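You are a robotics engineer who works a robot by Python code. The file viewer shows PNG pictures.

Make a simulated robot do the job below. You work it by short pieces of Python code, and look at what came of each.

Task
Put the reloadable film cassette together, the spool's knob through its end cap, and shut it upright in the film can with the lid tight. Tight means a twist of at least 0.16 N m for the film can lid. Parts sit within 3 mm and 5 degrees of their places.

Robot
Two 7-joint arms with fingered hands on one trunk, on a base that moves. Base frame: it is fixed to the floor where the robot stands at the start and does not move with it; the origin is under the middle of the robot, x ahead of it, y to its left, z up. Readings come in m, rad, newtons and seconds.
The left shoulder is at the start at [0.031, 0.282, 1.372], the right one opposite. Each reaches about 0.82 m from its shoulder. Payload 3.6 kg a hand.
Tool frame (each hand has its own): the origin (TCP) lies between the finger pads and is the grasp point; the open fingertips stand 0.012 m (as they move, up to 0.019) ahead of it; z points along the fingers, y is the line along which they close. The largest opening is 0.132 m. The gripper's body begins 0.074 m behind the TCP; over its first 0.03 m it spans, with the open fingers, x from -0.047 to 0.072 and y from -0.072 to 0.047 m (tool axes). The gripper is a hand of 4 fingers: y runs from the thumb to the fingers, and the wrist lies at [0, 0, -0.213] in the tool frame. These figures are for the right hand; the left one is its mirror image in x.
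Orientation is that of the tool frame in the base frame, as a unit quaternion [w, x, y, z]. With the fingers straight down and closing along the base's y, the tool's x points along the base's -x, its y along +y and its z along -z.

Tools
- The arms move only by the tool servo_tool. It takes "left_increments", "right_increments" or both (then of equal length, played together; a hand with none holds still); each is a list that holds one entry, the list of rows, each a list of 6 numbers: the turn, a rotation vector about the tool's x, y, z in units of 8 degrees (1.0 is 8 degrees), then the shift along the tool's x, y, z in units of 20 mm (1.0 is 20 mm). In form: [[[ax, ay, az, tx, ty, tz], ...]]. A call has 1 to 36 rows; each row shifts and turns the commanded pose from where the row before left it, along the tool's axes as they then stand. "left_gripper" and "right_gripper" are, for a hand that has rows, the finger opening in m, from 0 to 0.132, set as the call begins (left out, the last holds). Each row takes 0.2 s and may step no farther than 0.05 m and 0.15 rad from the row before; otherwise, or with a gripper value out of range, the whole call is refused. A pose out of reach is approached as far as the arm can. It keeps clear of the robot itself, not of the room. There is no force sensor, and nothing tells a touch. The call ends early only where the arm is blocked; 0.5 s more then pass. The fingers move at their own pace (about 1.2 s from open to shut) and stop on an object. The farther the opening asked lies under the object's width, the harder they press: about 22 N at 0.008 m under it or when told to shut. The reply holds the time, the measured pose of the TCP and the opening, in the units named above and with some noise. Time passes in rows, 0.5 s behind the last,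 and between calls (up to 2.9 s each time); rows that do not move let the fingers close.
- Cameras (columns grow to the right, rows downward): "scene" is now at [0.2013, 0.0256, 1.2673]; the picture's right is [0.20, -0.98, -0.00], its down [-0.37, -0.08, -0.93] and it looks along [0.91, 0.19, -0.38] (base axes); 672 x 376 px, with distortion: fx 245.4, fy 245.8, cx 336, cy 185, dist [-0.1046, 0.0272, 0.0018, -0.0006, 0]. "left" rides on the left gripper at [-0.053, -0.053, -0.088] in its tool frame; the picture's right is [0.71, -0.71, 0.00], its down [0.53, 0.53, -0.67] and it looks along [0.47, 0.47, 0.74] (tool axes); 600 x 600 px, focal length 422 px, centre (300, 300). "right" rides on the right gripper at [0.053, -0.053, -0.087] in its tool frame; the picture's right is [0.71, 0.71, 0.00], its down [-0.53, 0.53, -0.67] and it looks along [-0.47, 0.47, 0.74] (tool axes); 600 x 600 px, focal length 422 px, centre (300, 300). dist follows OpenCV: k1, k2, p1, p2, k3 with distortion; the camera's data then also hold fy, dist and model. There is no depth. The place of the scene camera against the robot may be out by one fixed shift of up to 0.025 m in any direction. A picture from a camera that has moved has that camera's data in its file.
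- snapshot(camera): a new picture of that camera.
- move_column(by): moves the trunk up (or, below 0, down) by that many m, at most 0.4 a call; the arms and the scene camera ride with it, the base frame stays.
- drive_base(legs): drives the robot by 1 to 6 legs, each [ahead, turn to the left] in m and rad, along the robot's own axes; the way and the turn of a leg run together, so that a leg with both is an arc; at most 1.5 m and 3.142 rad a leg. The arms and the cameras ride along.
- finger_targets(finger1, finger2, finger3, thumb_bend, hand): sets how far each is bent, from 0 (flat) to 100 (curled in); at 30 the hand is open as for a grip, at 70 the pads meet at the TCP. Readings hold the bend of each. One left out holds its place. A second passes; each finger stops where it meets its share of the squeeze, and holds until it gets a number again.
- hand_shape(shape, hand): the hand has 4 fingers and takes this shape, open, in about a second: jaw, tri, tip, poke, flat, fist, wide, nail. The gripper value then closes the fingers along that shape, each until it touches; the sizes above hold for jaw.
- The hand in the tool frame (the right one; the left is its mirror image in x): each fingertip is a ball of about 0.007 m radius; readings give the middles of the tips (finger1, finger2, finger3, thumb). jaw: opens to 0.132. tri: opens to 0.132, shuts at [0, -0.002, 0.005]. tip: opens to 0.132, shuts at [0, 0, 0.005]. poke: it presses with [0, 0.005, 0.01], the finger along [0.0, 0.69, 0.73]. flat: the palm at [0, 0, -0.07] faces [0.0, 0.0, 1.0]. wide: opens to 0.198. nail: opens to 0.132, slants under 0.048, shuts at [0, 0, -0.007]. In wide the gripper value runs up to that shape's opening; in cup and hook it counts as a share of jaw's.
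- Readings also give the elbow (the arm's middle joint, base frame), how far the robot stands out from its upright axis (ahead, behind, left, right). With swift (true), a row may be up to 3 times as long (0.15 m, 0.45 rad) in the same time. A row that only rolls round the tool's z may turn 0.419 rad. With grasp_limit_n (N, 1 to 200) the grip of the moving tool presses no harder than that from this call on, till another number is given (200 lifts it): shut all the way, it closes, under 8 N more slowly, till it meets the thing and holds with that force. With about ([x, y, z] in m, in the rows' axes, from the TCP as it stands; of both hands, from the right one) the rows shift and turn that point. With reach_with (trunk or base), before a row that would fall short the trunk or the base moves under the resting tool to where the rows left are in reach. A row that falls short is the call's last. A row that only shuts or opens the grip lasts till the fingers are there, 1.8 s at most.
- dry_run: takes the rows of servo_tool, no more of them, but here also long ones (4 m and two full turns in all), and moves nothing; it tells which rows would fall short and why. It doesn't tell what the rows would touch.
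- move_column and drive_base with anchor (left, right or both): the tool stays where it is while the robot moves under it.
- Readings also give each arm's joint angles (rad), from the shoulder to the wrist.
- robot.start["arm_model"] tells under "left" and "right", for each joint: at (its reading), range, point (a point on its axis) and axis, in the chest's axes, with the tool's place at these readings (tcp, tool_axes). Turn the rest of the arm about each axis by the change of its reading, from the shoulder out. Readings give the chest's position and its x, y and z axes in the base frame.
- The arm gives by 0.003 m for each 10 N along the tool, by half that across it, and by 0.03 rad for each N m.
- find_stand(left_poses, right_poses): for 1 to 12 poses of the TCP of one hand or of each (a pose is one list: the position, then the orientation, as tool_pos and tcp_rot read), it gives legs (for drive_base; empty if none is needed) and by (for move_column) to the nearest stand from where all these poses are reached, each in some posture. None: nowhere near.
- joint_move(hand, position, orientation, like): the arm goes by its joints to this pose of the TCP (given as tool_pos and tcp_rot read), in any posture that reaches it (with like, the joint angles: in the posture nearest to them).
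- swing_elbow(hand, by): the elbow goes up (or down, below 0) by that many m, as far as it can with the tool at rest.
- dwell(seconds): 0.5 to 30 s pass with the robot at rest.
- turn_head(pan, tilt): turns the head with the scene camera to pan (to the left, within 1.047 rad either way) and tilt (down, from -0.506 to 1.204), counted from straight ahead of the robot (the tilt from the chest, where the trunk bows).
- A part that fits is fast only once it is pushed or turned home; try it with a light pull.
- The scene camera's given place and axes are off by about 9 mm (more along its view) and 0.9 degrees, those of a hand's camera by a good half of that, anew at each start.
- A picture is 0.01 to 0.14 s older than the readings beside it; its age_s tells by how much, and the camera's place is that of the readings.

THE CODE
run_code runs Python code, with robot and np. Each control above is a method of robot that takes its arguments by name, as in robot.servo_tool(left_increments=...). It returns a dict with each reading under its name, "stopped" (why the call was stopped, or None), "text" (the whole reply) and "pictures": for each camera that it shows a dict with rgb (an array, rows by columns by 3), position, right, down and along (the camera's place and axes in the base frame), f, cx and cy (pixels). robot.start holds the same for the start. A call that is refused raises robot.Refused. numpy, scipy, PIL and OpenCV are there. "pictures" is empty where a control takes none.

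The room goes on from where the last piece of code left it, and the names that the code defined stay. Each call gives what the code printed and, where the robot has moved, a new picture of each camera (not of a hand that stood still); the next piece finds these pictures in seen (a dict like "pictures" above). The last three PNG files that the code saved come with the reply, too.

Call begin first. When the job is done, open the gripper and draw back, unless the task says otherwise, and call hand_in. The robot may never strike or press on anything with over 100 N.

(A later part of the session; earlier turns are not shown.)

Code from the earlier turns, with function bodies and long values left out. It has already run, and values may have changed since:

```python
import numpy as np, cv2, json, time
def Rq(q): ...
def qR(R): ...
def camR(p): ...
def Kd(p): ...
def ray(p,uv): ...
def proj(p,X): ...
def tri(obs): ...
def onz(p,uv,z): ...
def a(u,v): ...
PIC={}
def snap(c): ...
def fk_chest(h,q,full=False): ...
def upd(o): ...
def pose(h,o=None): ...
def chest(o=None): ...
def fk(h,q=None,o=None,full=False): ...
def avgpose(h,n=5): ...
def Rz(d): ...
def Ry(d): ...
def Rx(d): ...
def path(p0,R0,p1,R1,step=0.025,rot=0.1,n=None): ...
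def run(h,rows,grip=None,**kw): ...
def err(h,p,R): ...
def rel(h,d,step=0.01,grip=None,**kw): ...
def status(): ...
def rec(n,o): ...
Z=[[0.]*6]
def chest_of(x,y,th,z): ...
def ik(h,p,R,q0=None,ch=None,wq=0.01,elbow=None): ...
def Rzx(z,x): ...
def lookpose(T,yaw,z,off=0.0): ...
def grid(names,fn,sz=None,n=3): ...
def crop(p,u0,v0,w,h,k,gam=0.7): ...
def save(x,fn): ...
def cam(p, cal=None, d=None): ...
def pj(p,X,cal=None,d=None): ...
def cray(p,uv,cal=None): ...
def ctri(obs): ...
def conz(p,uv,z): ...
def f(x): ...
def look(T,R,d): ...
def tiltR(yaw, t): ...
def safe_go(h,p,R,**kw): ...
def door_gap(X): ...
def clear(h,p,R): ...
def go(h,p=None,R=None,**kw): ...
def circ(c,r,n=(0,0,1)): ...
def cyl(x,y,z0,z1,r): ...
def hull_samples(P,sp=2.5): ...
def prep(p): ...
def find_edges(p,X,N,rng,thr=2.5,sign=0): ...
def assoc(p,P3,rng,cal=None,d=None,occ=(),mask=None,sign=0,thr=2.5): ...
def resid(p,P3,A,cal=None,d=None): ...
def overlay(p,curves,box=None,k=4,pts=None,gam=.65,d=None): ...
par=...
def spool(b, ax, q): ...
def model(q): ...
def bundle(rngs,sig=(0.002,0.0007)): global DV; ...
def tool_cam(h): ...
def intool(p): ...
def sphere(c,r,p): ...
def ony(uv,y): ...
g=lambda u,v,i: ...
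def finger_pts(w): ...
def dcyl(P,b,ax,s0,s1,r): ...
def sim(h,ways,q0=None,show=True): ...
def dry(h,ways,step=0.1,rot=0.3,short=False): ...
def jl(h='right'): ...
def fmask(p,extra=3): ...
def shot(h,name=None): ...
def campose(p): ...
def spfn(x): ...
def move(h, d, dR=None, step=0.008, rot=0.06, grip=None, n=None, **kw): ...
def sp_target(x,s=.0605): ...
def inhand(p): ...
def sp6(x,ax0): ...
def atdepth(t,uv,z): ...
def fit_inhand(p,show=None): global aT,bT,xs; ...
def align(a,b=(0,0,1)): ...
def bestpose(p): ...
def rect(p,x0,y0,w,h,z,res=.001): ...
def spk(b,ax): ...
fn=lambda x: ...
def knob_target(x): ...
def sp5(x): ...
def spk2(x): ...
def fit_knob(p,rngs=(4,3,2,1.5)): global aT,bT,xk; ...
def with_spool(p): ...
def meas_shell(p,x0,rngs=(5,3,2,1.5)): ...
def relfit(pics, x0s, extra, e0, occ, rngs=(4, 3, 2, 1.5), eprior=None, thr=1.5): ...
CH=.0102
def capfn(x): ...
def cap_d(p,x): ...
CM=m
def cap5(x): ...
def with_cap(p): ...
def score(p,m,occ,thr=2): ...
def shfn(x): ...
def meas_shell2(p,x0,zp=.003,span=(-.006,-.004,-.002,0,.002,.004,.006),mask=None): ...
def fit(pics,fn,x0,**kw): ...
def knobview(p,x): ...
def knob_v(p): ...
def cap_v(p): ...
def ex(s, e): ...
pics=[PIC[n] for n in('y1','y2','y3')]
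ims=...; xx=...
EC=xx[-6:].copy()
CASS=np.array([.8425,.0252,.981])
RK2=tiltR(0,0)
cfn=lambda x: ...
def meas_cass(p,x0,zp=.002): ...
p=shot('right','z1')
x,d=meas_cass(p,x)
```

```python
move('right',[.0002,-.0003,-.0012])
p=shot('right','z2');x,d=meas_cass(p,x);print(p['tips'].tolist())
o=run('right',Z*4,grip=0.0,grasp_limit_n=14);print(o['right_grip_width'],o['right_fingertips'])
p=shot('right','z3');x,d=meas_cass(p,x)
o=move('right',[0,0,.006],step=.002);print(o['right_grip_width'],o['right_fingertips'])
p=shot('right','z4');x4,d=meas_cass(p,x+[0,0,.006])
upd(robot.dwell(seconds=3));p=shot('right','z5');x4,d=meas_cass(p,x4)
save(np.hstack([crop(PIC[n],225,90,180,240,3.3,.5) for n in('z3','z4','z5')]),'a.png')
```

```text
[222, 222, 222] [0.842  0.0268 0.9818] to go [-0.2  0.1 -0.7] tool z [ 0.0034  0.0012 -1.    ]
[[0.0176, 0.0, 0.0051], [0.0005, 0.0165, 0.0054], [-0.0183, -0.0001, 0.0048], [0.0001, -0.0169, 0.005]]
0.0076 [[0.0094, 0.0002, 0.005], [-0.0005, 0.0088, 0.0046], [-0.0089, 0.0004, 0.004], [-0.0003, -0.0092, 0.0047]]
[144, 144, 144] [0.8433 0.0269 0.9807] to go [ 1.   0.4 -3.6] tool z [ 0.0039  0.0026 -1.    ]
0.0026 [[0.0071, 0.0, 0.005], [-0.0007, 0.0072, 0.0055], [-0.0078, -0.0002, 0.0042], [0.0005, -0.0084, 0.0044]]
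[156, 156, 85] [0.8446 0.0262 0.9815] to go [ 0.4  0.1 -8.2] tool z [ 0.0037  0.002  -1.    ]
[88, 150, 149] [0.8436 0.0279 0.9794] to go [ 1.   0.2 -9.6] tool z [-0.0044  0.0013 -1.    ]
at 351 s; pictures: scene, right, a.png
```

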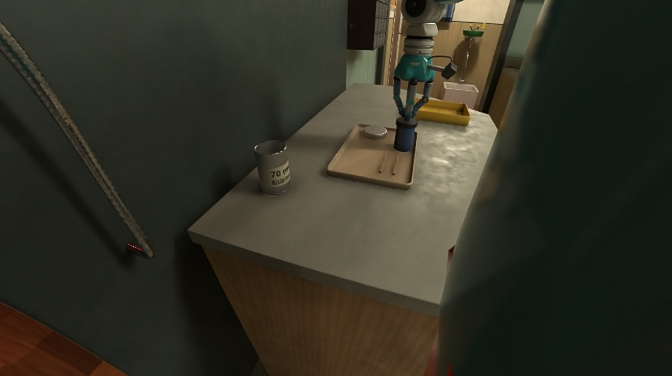

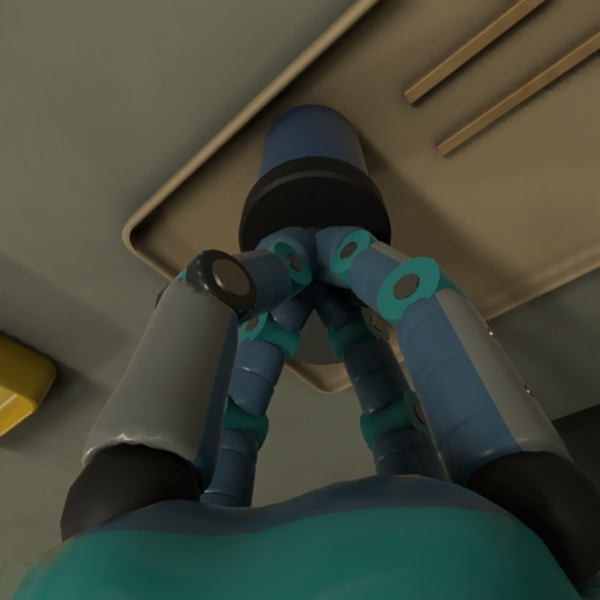

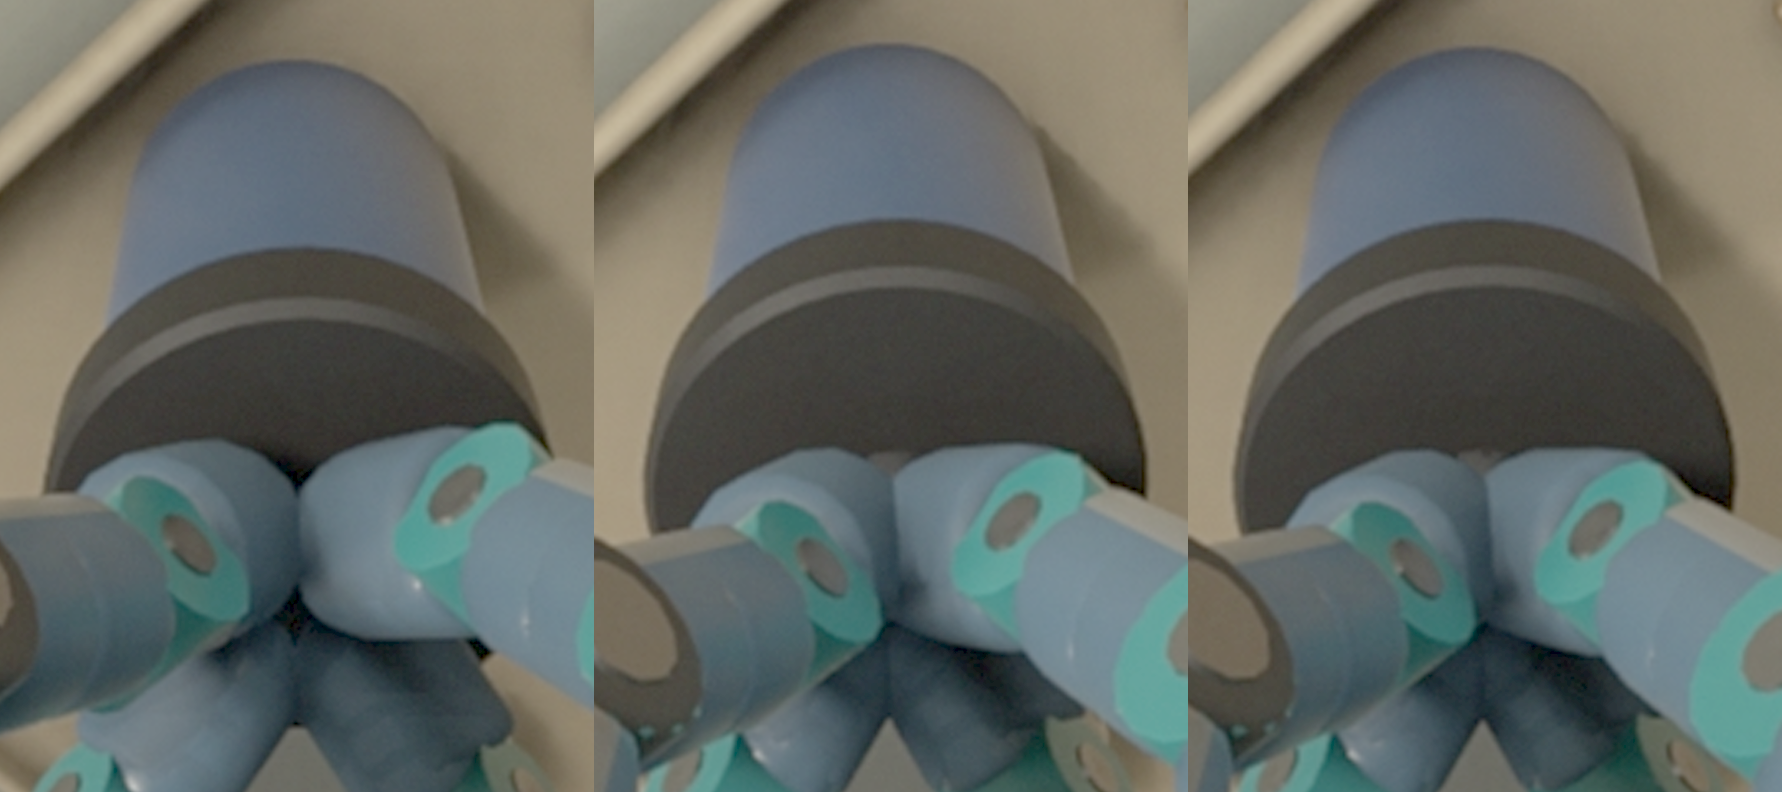

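```python
move('right',[0,0,.004],step=.002)
run('right',Z*3,grip=.021)
p=shot('right');x,d=meas_cass(p,CASS)
move('right',d+[0,0,.002],step=.003)
p=shot('right');x,d=meas_cass(p,x)
move('right',d+[0,0,-.0012],step=.001)
p=shot('right','z2');x,d=meas_cass(p,x);print(p['tips'].tolist())
o=run('right',Z*8,grip=0.0,grasp_limit_n=5);print(o['right_grip_width'],o['right_fingertips'])
p=shot('right','z3');x,d=meas_cass(p,x)
save(np.hstack([crop(PIC[n],225,90,180,240,3.3,.5) for n in('z2','z3')]),'a.png')
```

```text
[43, 175, 176] [0.8439 0.0259 0.9813] to go [  0.5   0.3 -10.1] tool z [-0.0045  0.0001 -1.    ]
[202, 202, 170] [0.8429 0.0259 0.9817] to go [-0.2 -0.4 -1.5] tool z [-0.005  -0.0012 -1.    ]
[191, 191, 52] [0.8424 0.0255 0.981 ] to go [ 0.6 -0.6 -0.1] tool z [-0.0043  0.0002 -1.    ]
[[0.0174, 0.0003, 0.0046], [-0.0005, 0.0169, 0.0056], [-0.0169, 0.0001, 0.0048], [0.0003, -0.0172, 0.0052]]
0.0105 [[0.0097, 0.0002, 0.0051], [-0.0003, 0.0103, 0.0048], [-0.0109, -0.0003, 0.0051], [-0.0002, -0.012, 0.004]]
[155, 155, 155] [0.8429 0.0255 0.9805] to go [ 1.2 -0.2 -0.6] tool z [-0.0043 -0.0002 -1.    ]
at 360 s; pictures: scene, right, a.png
```

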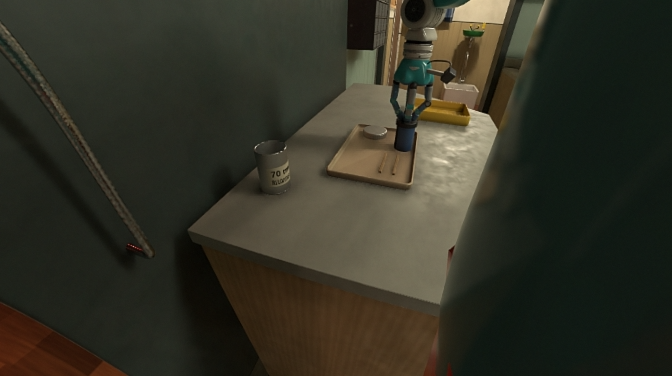

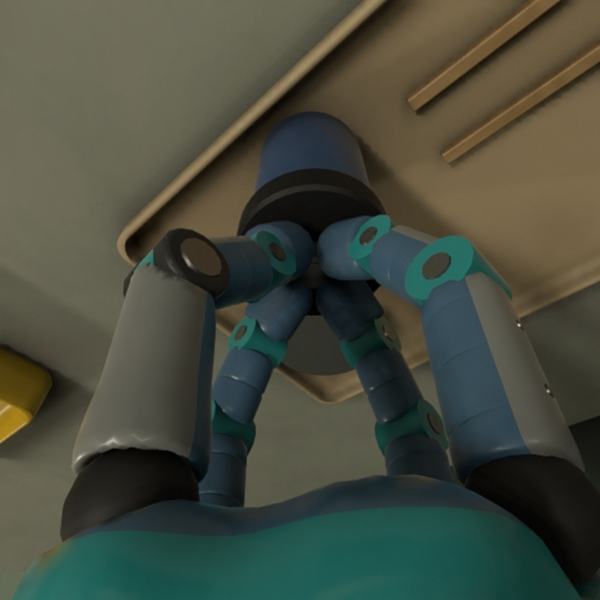

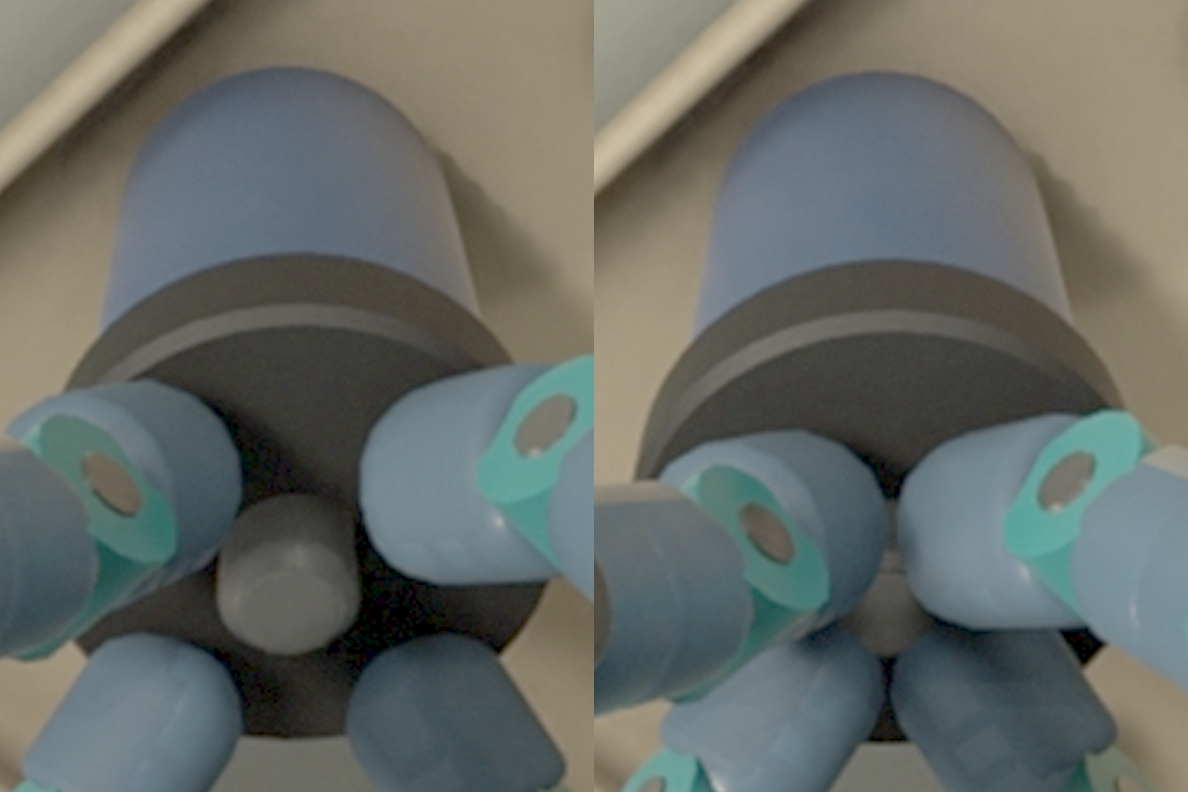

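```python
o=move('right',[0,0,.005],step=.0015);print(o['right_grip_width'],o['right_fingertips'])
p=shot('right','z4');x4,d=meas_cass(p,x+[0,0,.003])
o=upd(robot.dwell(seconds=5));p=shot('right','z5');x4,d=meas_cass(p,x4);print(o['right_grip_width'],o['right_fingertips'])
save(np.hstack([crop(PIC[n],225,90,180,240,3.3,.5) for n in('z3','z4','z5')]),'a.png')
```

```text
0.0098 [[0.0082, -0.0001, 0.0031], [0.0001, 0.006, 0.0027], [-0.0071, 0.0004, 0.003], [-0.0001, -0.0073, 0.0026]]
[149, 149, 85] [0.844  0.0244 0.9814] to go [ 0.4  0.2 -6. ] tool z [-0.0041 -0.0005 -1.    ]
[149, 149, 150] [0.8436 0.0253 0.9802] to go [ 0.9 -0.3 -8. ] tool z [-0.0034  0.0013 -1.    ]
0.0011 [[0.0077, 0.0001, 0.0049], [0.0001, 0.0061, 0.0054], [-0.0087, 0.0003, 0.0039], [0.0, -0.006, 0.0051]]
at 367 s; pictures: scene, right, a.png
```

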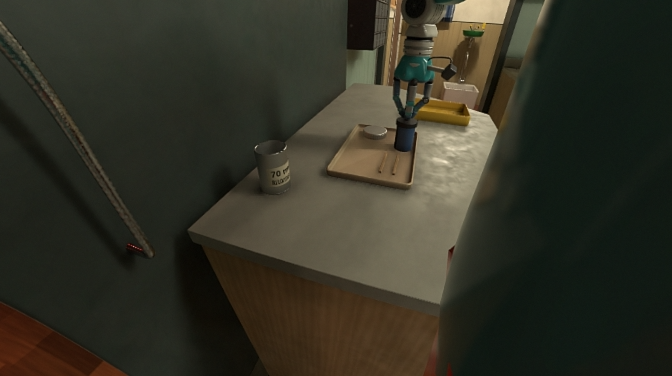

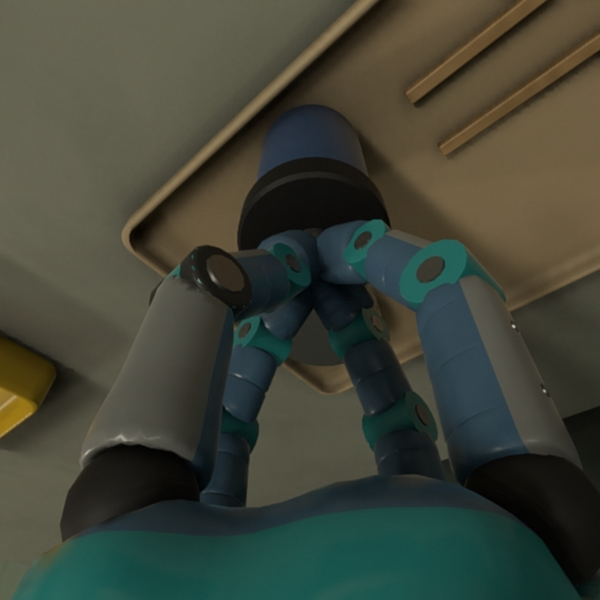

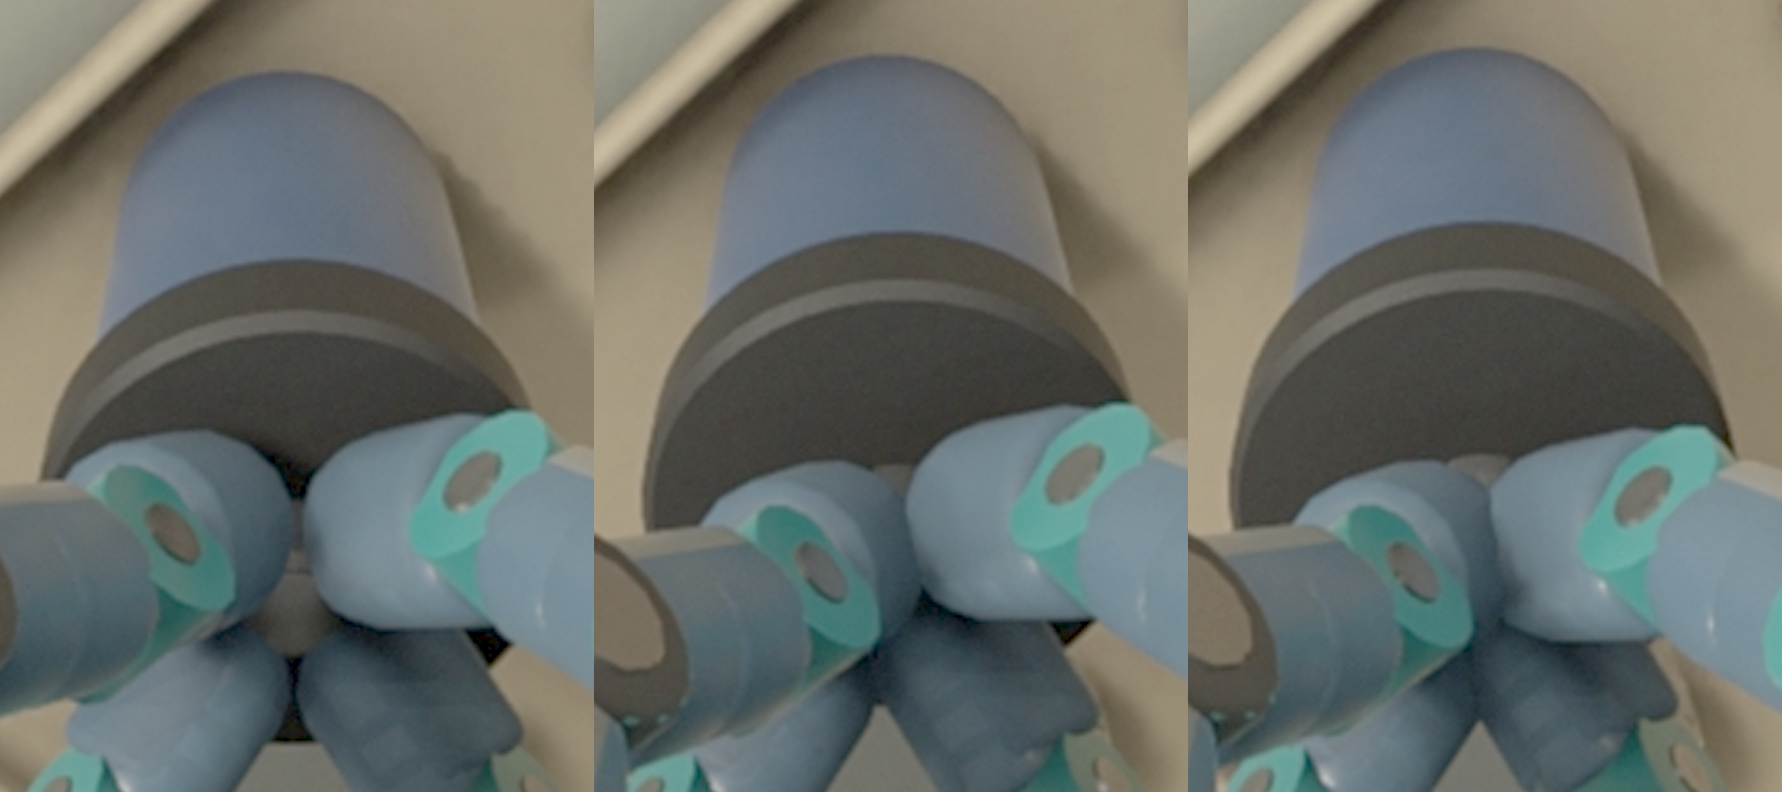

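```python
move('right',[0,0,.005],step=.002)
run('right',Z*3,grip=.064)
def cass_d(p,x): return np.array(x)+[0,0,.0018]-campose(p)[0]
p=shot('right');x,d=meas_cass(p,CASS)
move('right',cass_d(p,x)+[0,0,.003],RK2@bestpose(p)[1].T,step=.004)
p=shot('right');x,d=meas_cass(p,x);print(cass_d(p,x))
move('right',cass_d(p,x),step=.002)
p=shot('right','z6');x,d=meas_cass(p,x);print(cass_d(p,x))
o=run('right',Z*4,grip=0.0,grasp_limit_n=14);print(o['right_grip_width'],o['right_fingertips'])
p=shot('right','z7')
o=move('right',[0,0,.008],step=.002);print(o['right_grip_width'],o['right_fingertips'])
upd(robot.dwell(seconds=2));p=shot('right','z8')
save(np.hstack([crop(PIC[n],215,100,200,260,3,.5) for n in('z6','z7','z8')]),'a.png')
```

```text
[34, 291, 293] [0.8449 0.0262 0.9817] to go [ 1.1 -1.  -9.3] tool z [-0.0031  0.0003 -1.    ]
[293, 293, 285] [0.8443 0.0262 0.9817] to go [ 0.6 -0.3  7.1] tool z [ 0.0036  0.0019 -1.    ]
[ 0.0001  0.0003 -0.0036]
[291, 291, 280] [0.8438 0.0263 0.9804] to go [ 0.9 -1.1 10.2] tool z [ 0.0032  0.0021 -1.    ]
[ 0.0004 -0.0005 -0.0005]
0.0449 [[0.0296, -0.0005, 0.005], [-0.0003, 0.0283, 0.0049], [-0.0292, -0.0003, 0.0051], [0.0001, -0.0284, 0.0052]]
0.0449 [[0.0296, -0.0005, 0.005], [-0.0003, 0.0283, 0.0049], [-0.0292, -0.0003, 0.0051], [0.0001, -0.0284, 0.0052]]
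at 379 s; pictures: scene, right, a.png
```

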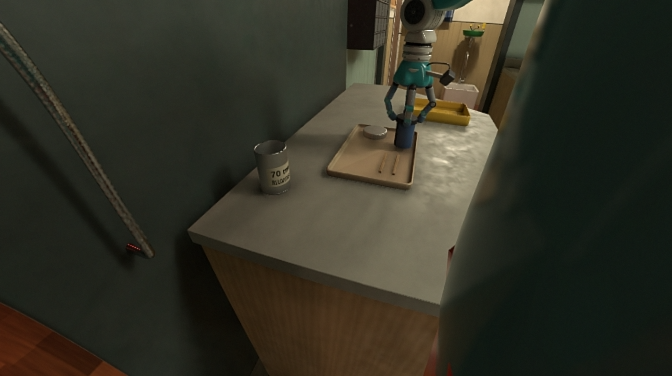

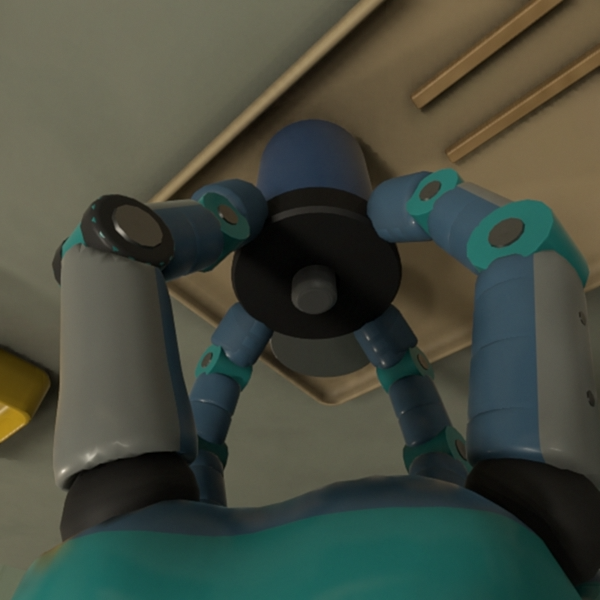

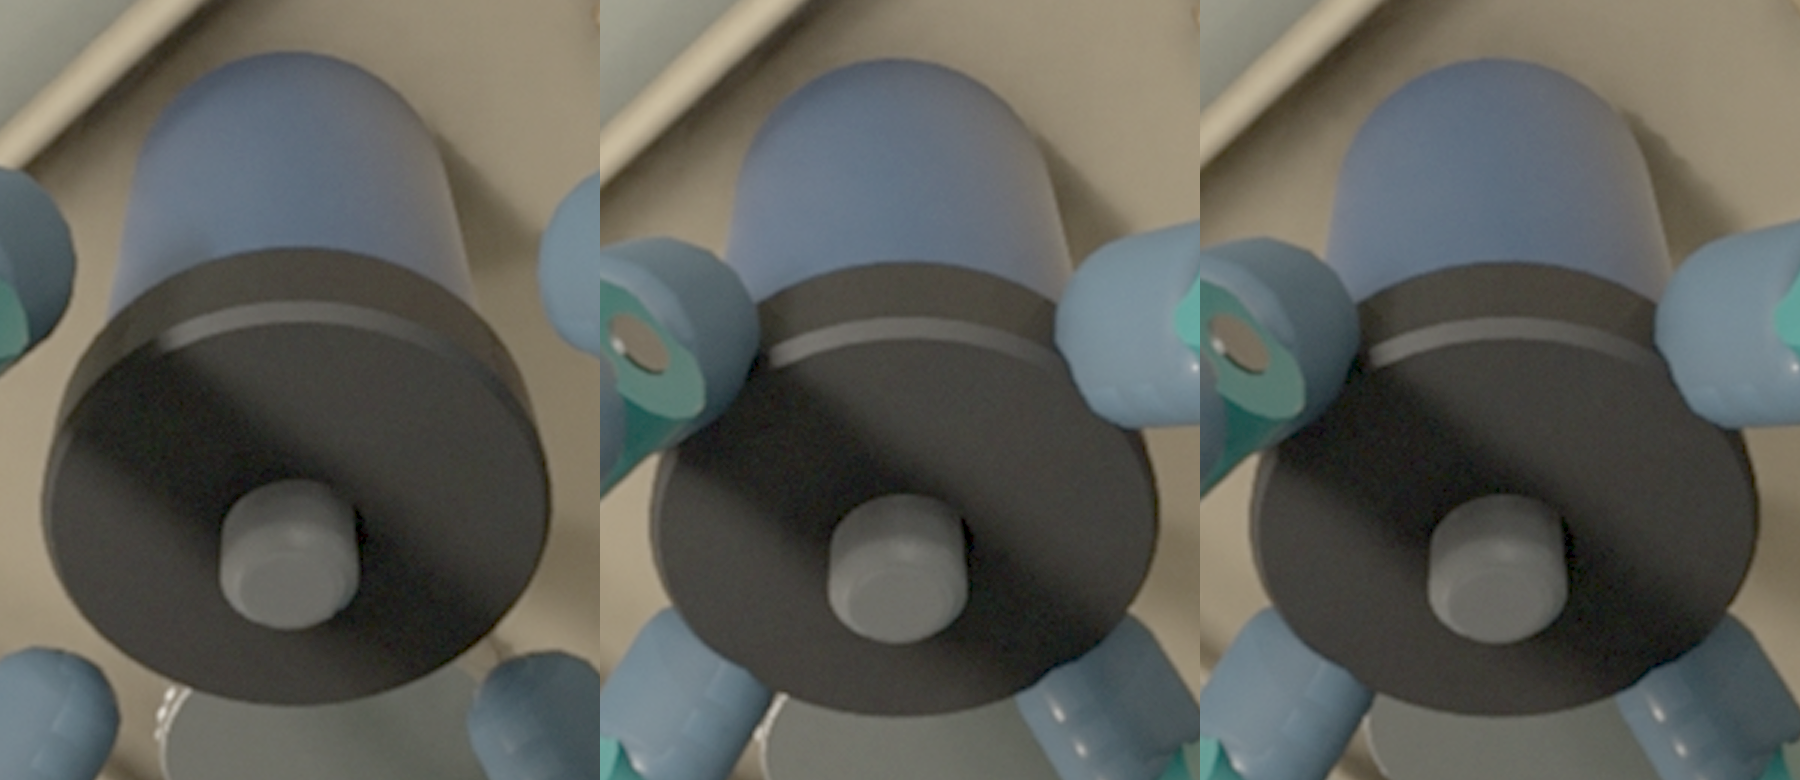

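```python
def cass5(x):
    ax=np.array([x[3],x[4],-1.]);ax/=np.linalg.norm(ax);s=np.array(x[:3]);r=par['shr']
    d=dict(cap=np.vstack([circ(s-ax*CH,par['capr'],ax),circ(s-ax*.001,par['capr'],ax),circ(s,par['capr']-.001,ax)]))
    d['sh']=np.vstack([circ(s-ax*EC[0],r-.0006,ax),circ(s-ax*(EC[0]-.0008),r,ax),circ(s-ax*.008,r,ax)]);return d
m=CM.copy();m[100:185,240:390]=1;t=inhand(PIC['z8']);t['mask']=m
xq=fit([t],cass5,[-.0003,.0003,.002,0,0],rngs=(4,3,2,1.5),occ={'sh':['cap']},prior=[.001,.001,.002,.02,.02],thr=2)
aT=np.array([xq[3],xq[4],-1.]);aT/=np.linalg.norm(aT);bT=xq[:3]-aT*EC[0];print(bT,np.rad2deg(xq[3:]))
CAN=np.array([.6196,.2691,.9875])
move('right',[0,0,.04],step=.008)
RN=tiltR(20,0)
safe_go('right',(.70,.19,1.03),RN,step=.012,rot=.05)
safe_go('right',(.69,.20,1.085),RN,step=.012)
pc,Rc=bestpose(shot('right'));dR=align(Rc@aT);R1=dR@Rc
safe_go('right',CAN+[0,0,.02]-R1@bT,R1,step=.01);jl()
pc,Rc=bestpose(shot('right'));move('right',CAN+[0,0,.012]-Rc@bT-pc,step=.004)
p=shot('right','q1')
def canfn(x): x=np.array(x[:3]);return dict(o=cyl(x[0],x[1],x[2]-.085,x[2],.0295),i=circ(x,.0268),t=circ(x,.0293))
pc,Rc=campose(p);held=[v@Rc.T+pc for v in cass5(xq).values()]
save(np.hstack([overlay(p,list(canfn(CAN).values())+held,(220,50,190,230),4,gam=.55),crop(p,220,50,190,230,4,.55)]),'a.png')
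```

```text
fit [-0.0003  0.0005  0.0011 -0.004   0.0052] n 185 med|r| 0.17 inl 0.91
[0.     0.0001 0.0728] [-0.2287  0.3004]
right at [0.7001 0.1923 1.0289] err mm [-0.1 -2.3  1.1] deg [0.   0.   0.08] w 0.045
right at [0.6909 0.1989 1.0859] err mm [-0.9  1.1 -0.9] deg [-0.11 -0.02  0.19] w 0.0439
right at [0.6178 0.2679 1.0829] err mm [ 1.7  0.6 -2.6] deg [ 0.36 -0.11  0.02] w 0.0446
   q [ 1.22   1.281 -1.232  1.794  1.607 -1.442  0.035] el [0.698, -0.0084, 1.3342] chest z 1.3019 t 389.7
at 392 s; pictures: scene, right, a.png
```

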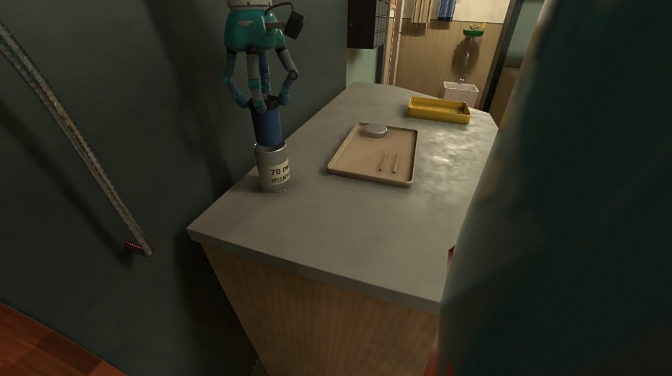

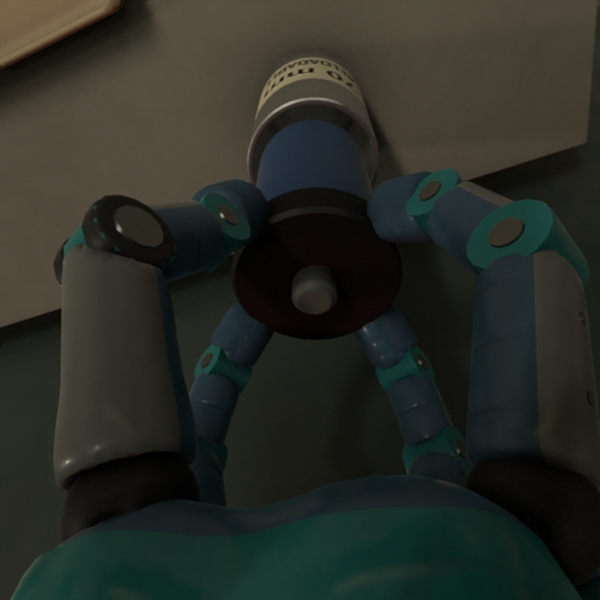

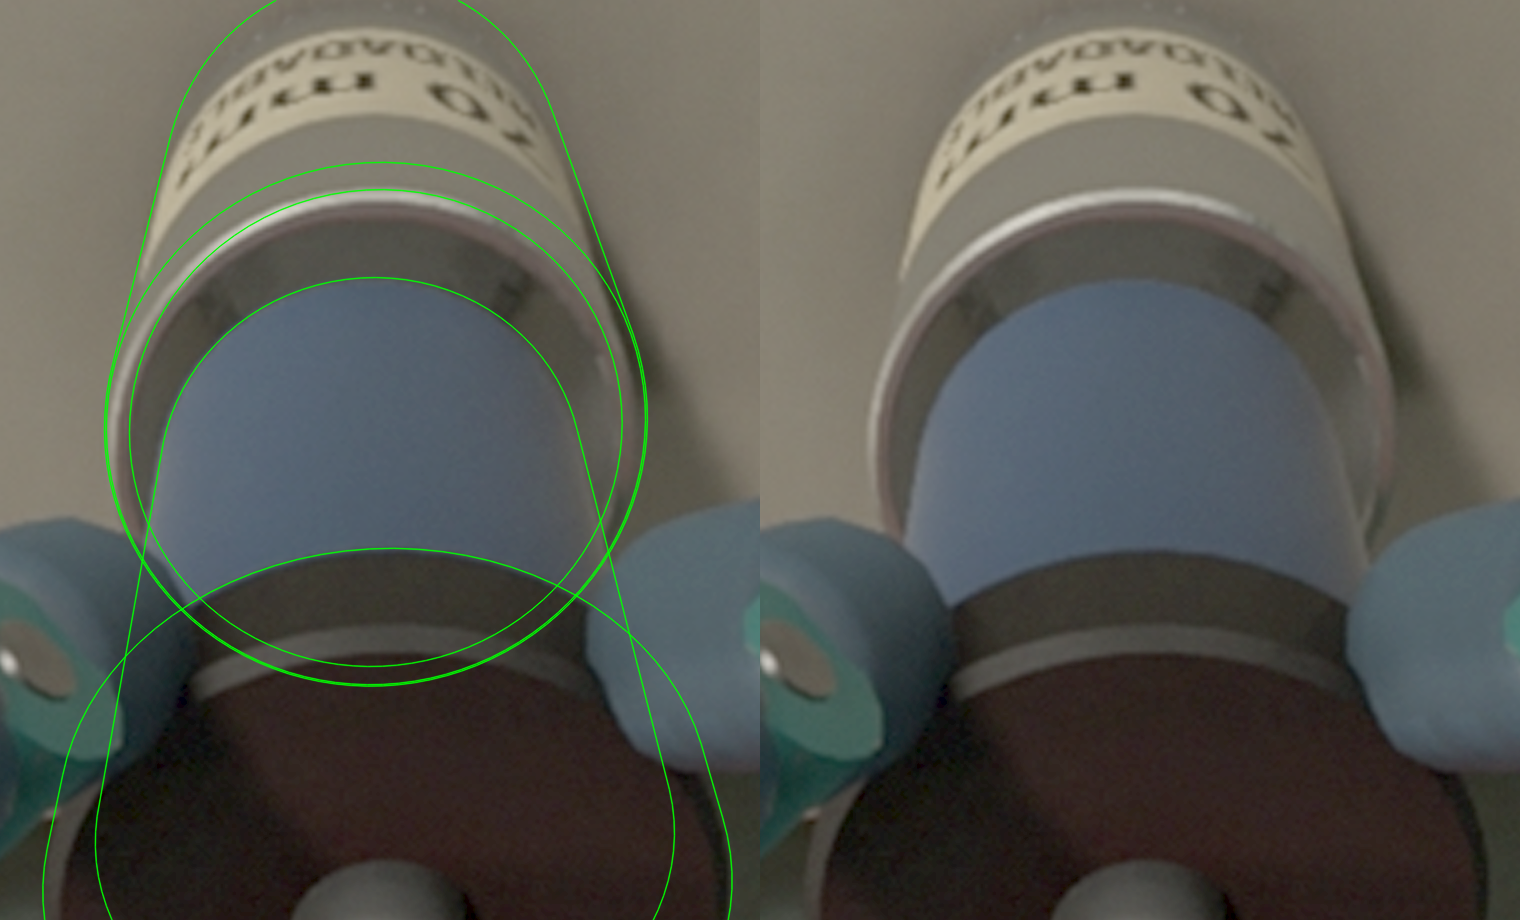

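```python
c=PIC['c14'];g=lambda u,v:(245+(u-3)/7,232+(v-3)/7)
def circfit(P):
    P=np.array(P)[:,:2];A=np.c_[2*P,np.ones(len(P))];s=np.linalg.lstsq(A,(P**2).sum(1),rcond=None)[0];return s[:2],np.sqrt(s[2]+s[:2]@s[:2])
for z in(.985,.988):
    print(z,'inner',circfit([conz(c,g(*uv),z) for uv in[(88,540),(830,520),(470,160),(450,885),(200,275),(740,290)]]),'outer',circfit([conz(c,g(*uv),z) for uv in[(52,540),(865,520),(470,120),(450,918)]]))
g=lambda u,v:(220+(u-760-1.5)/4,50+(v-1.5)/4)
for z in(.985,.988):
    print(z,'inner',circfit([conz(p,g(*uv),z) for uv in[(1135,218),(891,440),(1372,430),(960,285),(1310,280)]]),'outer',circfit([conz(p,g(*uv),z) for uv in[(1135,187),(868,440),(1394,430)]]))
print(pc+Rc@bT,Rc@aT,p['tcp']+p['R']@bT)
for n in('c11','c12','c13'): save(crop(PIC[n],240,260,130,130,7,.55),n+'.png')
```

```text
0.985 inner (array([0.6194, 0.2708]), np.float64(0.02633620901091018)) outer (array([0.6196, 0.2705]), np.float64(0.029027679332721466))
0.988 inner (array([0.6197, 0.2702]), np.float64(0.02595440216756978)) outer (array([0.6199, 0.27  ]), np.float64(0.02860685313822864))
0.985 inner (array([0.6211, 0.2718]), np.float64(0.02683369484837382)) outer (array([0.6212, 0.2716]), np.float64(0.029187749976361047))
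0.988 inner (array([0.6206, 0.2706]), np.float64(0.026387883189377695)) outer (array([0.6207, 0.2703]), np.float64(0.028702828339104314))
[0.62   0.2682 0.9989] [0.0039 0.0059 1.    ] [0.6188 0.2696 0.9978]
at 392 s; pictures: c11.png, c12.png, c13.png
```

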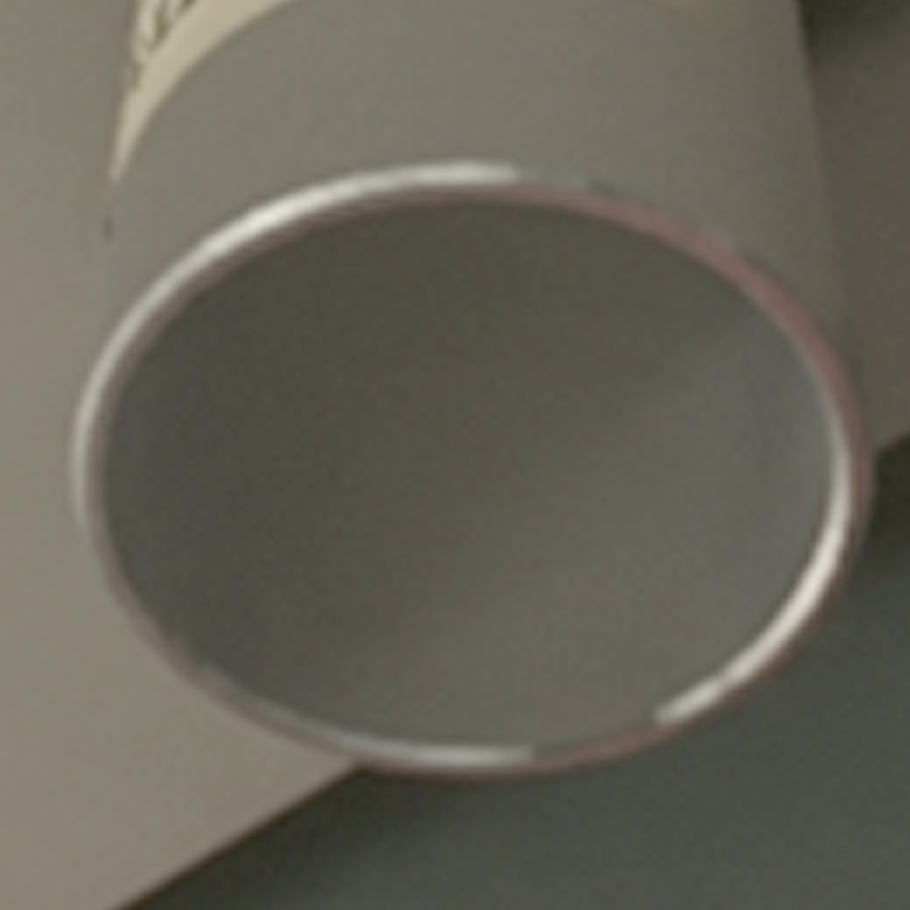

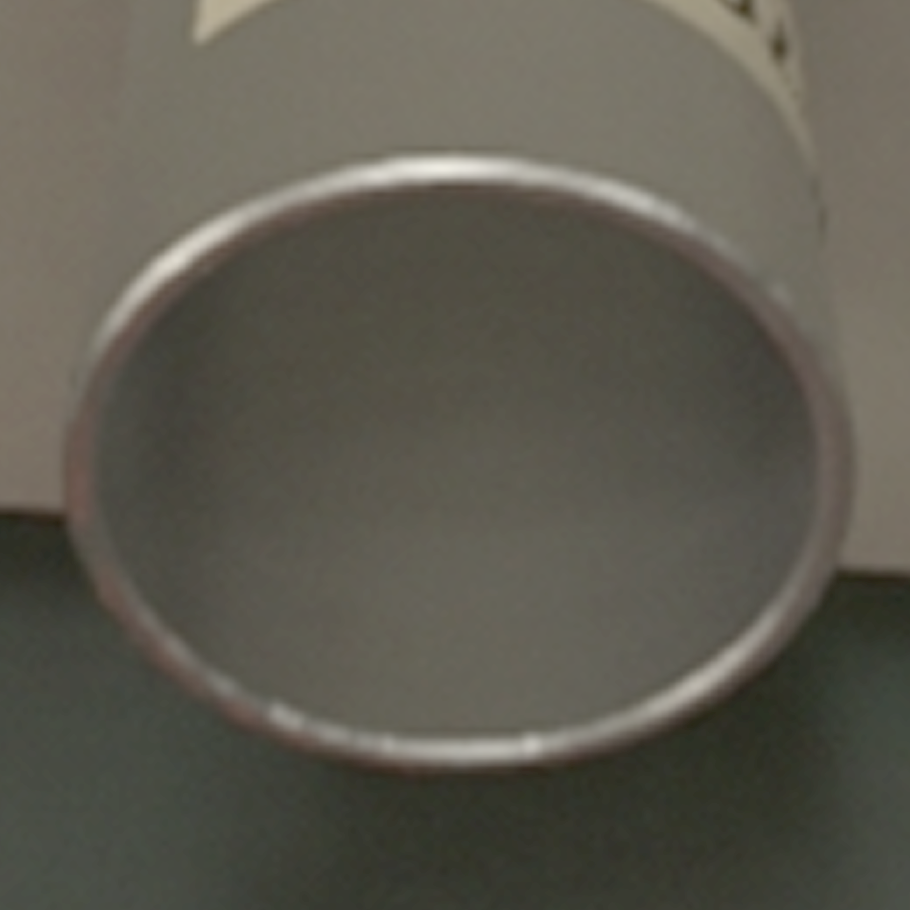

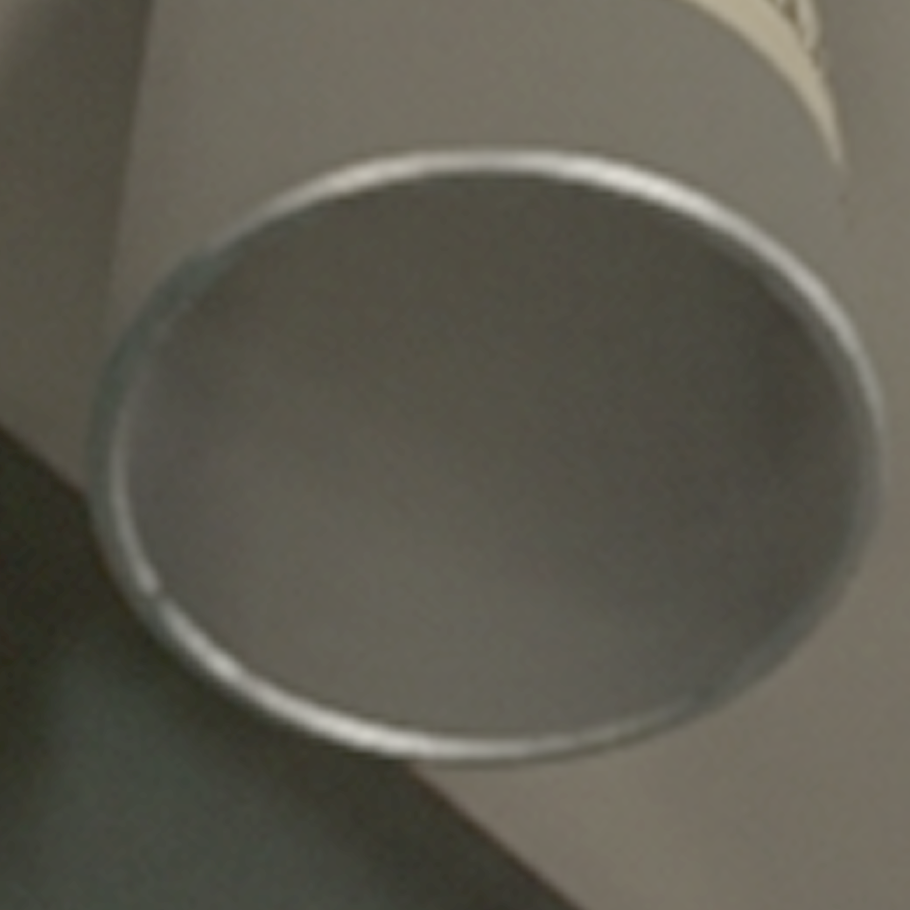

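```python
RI,RO=.0264,.029
def canfn(x):
    x=np.array(x[:3]);return dict(o=np.vstack([circ(x-[0,0,.084],.0285),circ(x-[0,0,.082],.0293),circ(x-[0,0,.012],.0293),circ(x-[0,0,.001],RO)]),i=circ(x,RI))
def meas_can(p,x0,heldT,zp=.001,box=(210,70,210,250),k=2.8):
    pc,Rc=campose(p);s={'_h%d'%i:v@Rc.T+pc for i,v in enumerate(heldT)};oc=list(s);occ={'o':oc,'i':oc};fn=lambda x:{**canfn(x),**s};best=[]
    al=p['along']*[1,1,0];al/=np.linalg.norm(al)
    for a_ in(-.002,0,.002):
        x=fit([p],fn,np.array(x0)+al*a_,rngs=(3,2,1.5),occ=occ,prior=[.003,.003,zp],thr=1.5,v=False,sign={'i':1});best.append((int(score(p,fn(x),occ,1.5)),x))
    sc,x=max(best,key=lambda b:b[0]);return x,[b[0] for b in best],overlay(p,list(canfn(x).values()),box,k,gam=.55)
def cass_off(p,x):
    pc,Rc=campose(p);b=pc+Rc@bT;ax=Rc@aT;dz=x[2]-b[2];return x-(b+ax*dz),dz
HT=[cass5(xq)['cap'],cass5(xq)['sh']]
def heldvis(p,x):
    # the part of the shell above the rim is what hides it
    dz=max(cass_off(p,x)[1],0);return [HT[0],np.vstack([circ(bT+aT*(dz+.002),par['shr'],aT),circ(xq[:3],par['shr'],aT)])]
xn=np.array([.6208,.271,.987]);ims=[]
move('right',[.0008,.0026,0])
for dz in(.008,.02,.025):
    move('right',[0,0,-dz],step=.004)
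    p=shot('right');xn,sc,im=meas_can(p,[*xn[:2],.987],heldvis(p,xn));ims.append(im);d,dep=cass_off(p,xn);print(sc,xn,'off',(d*1000).round(1),'depth',round(dep*1000,1))
    if np.hypot(*d[:2])>.002: break
PIC['q2']=p
save(np.hstack(ims),'a.png')
```

```text
[77, 78, 77] [0.6196 0.2693 0.9908] off [-0.6 -2.6  0. ] depth 0.9
at 394 s; pictures: scene, right, a.png
```

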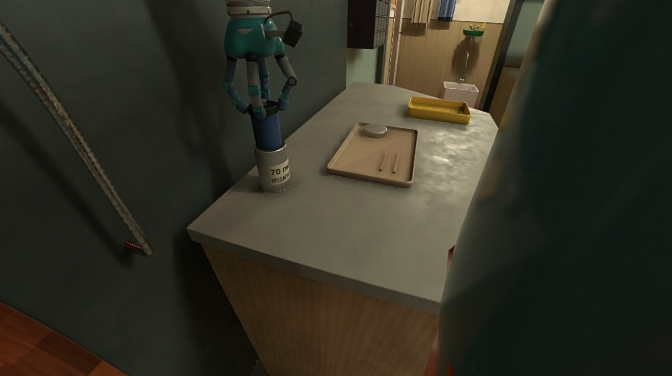

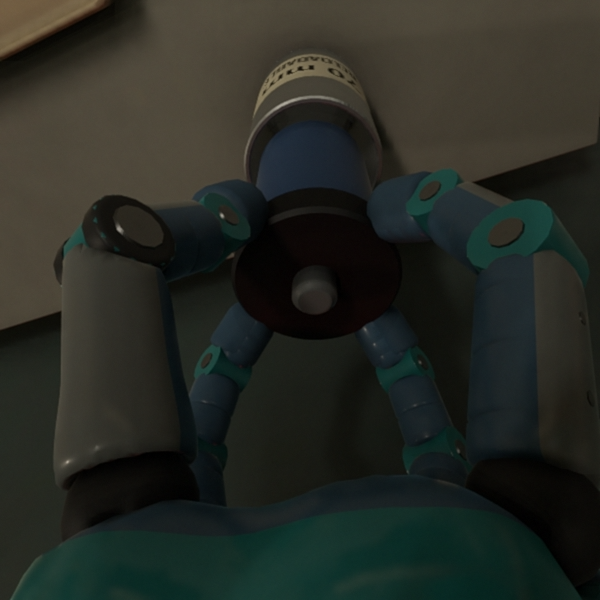

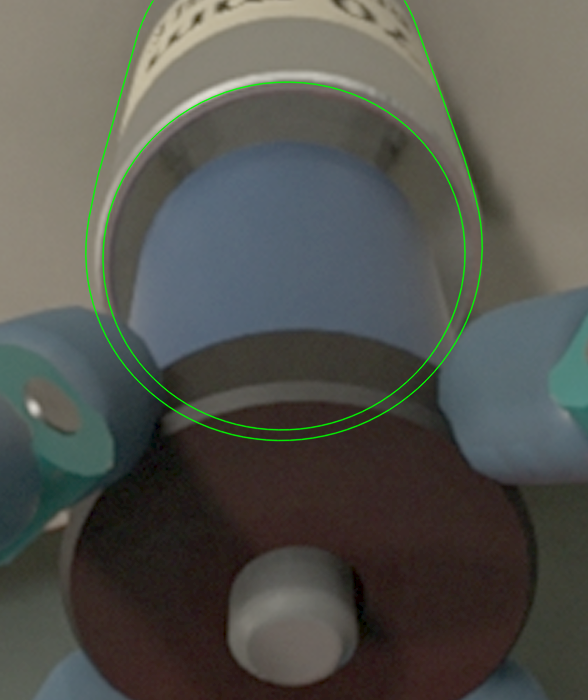

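```python
RI=.0275
xn=np.array([.6205,.2705,.9875])
xn,sc,im=meas_can(p,xn,heldvis(p,xn),zp=.0002);d,dep=cass_off(p,xn);print(sc,xn,'off',(d*1000).round(1),'depth',round(dep*1000,1))
ims=[]
for dz in(.012,.02,.018):
    move('right',[d[0]*.6,d[1]*.6,0]);move('right',[0,0,-dz],step=.004)
    p=shot('right');xn,sc,im=meas_can(p,[*xn[:2],.9875],heldvis(p,xn),zp=.0002);ims.append(im);d,dep=cass_off(p,xn);print(sc,xn,'off',(d*1000).round(1),'depth',round(dep*1000,1))
    if np.hypot(*d[:2])>.003: break
PIC['q2']=p
save(np.hstack(ims),'a.png')
```

```text
[108, 108, 60] [0.6196 0.2712 0.9875] off [-0.5 -0.7 -0. ] depth -2.5
[63, 95, 102] [0.6211 0.2731 0.9874] off [0.3 0.8 0. ] depth 9.1
[42, 103, 76] [0.6224 0.2731 0.9877] off [-0.4 -1.   0. ] depth 29.6
[81, 37, 65] [0.6203 0.2712 0.9872] off [ 0.8 -1.4  0. ] depth 46.8
at 403 s; pictures: scene, right, a.png
```

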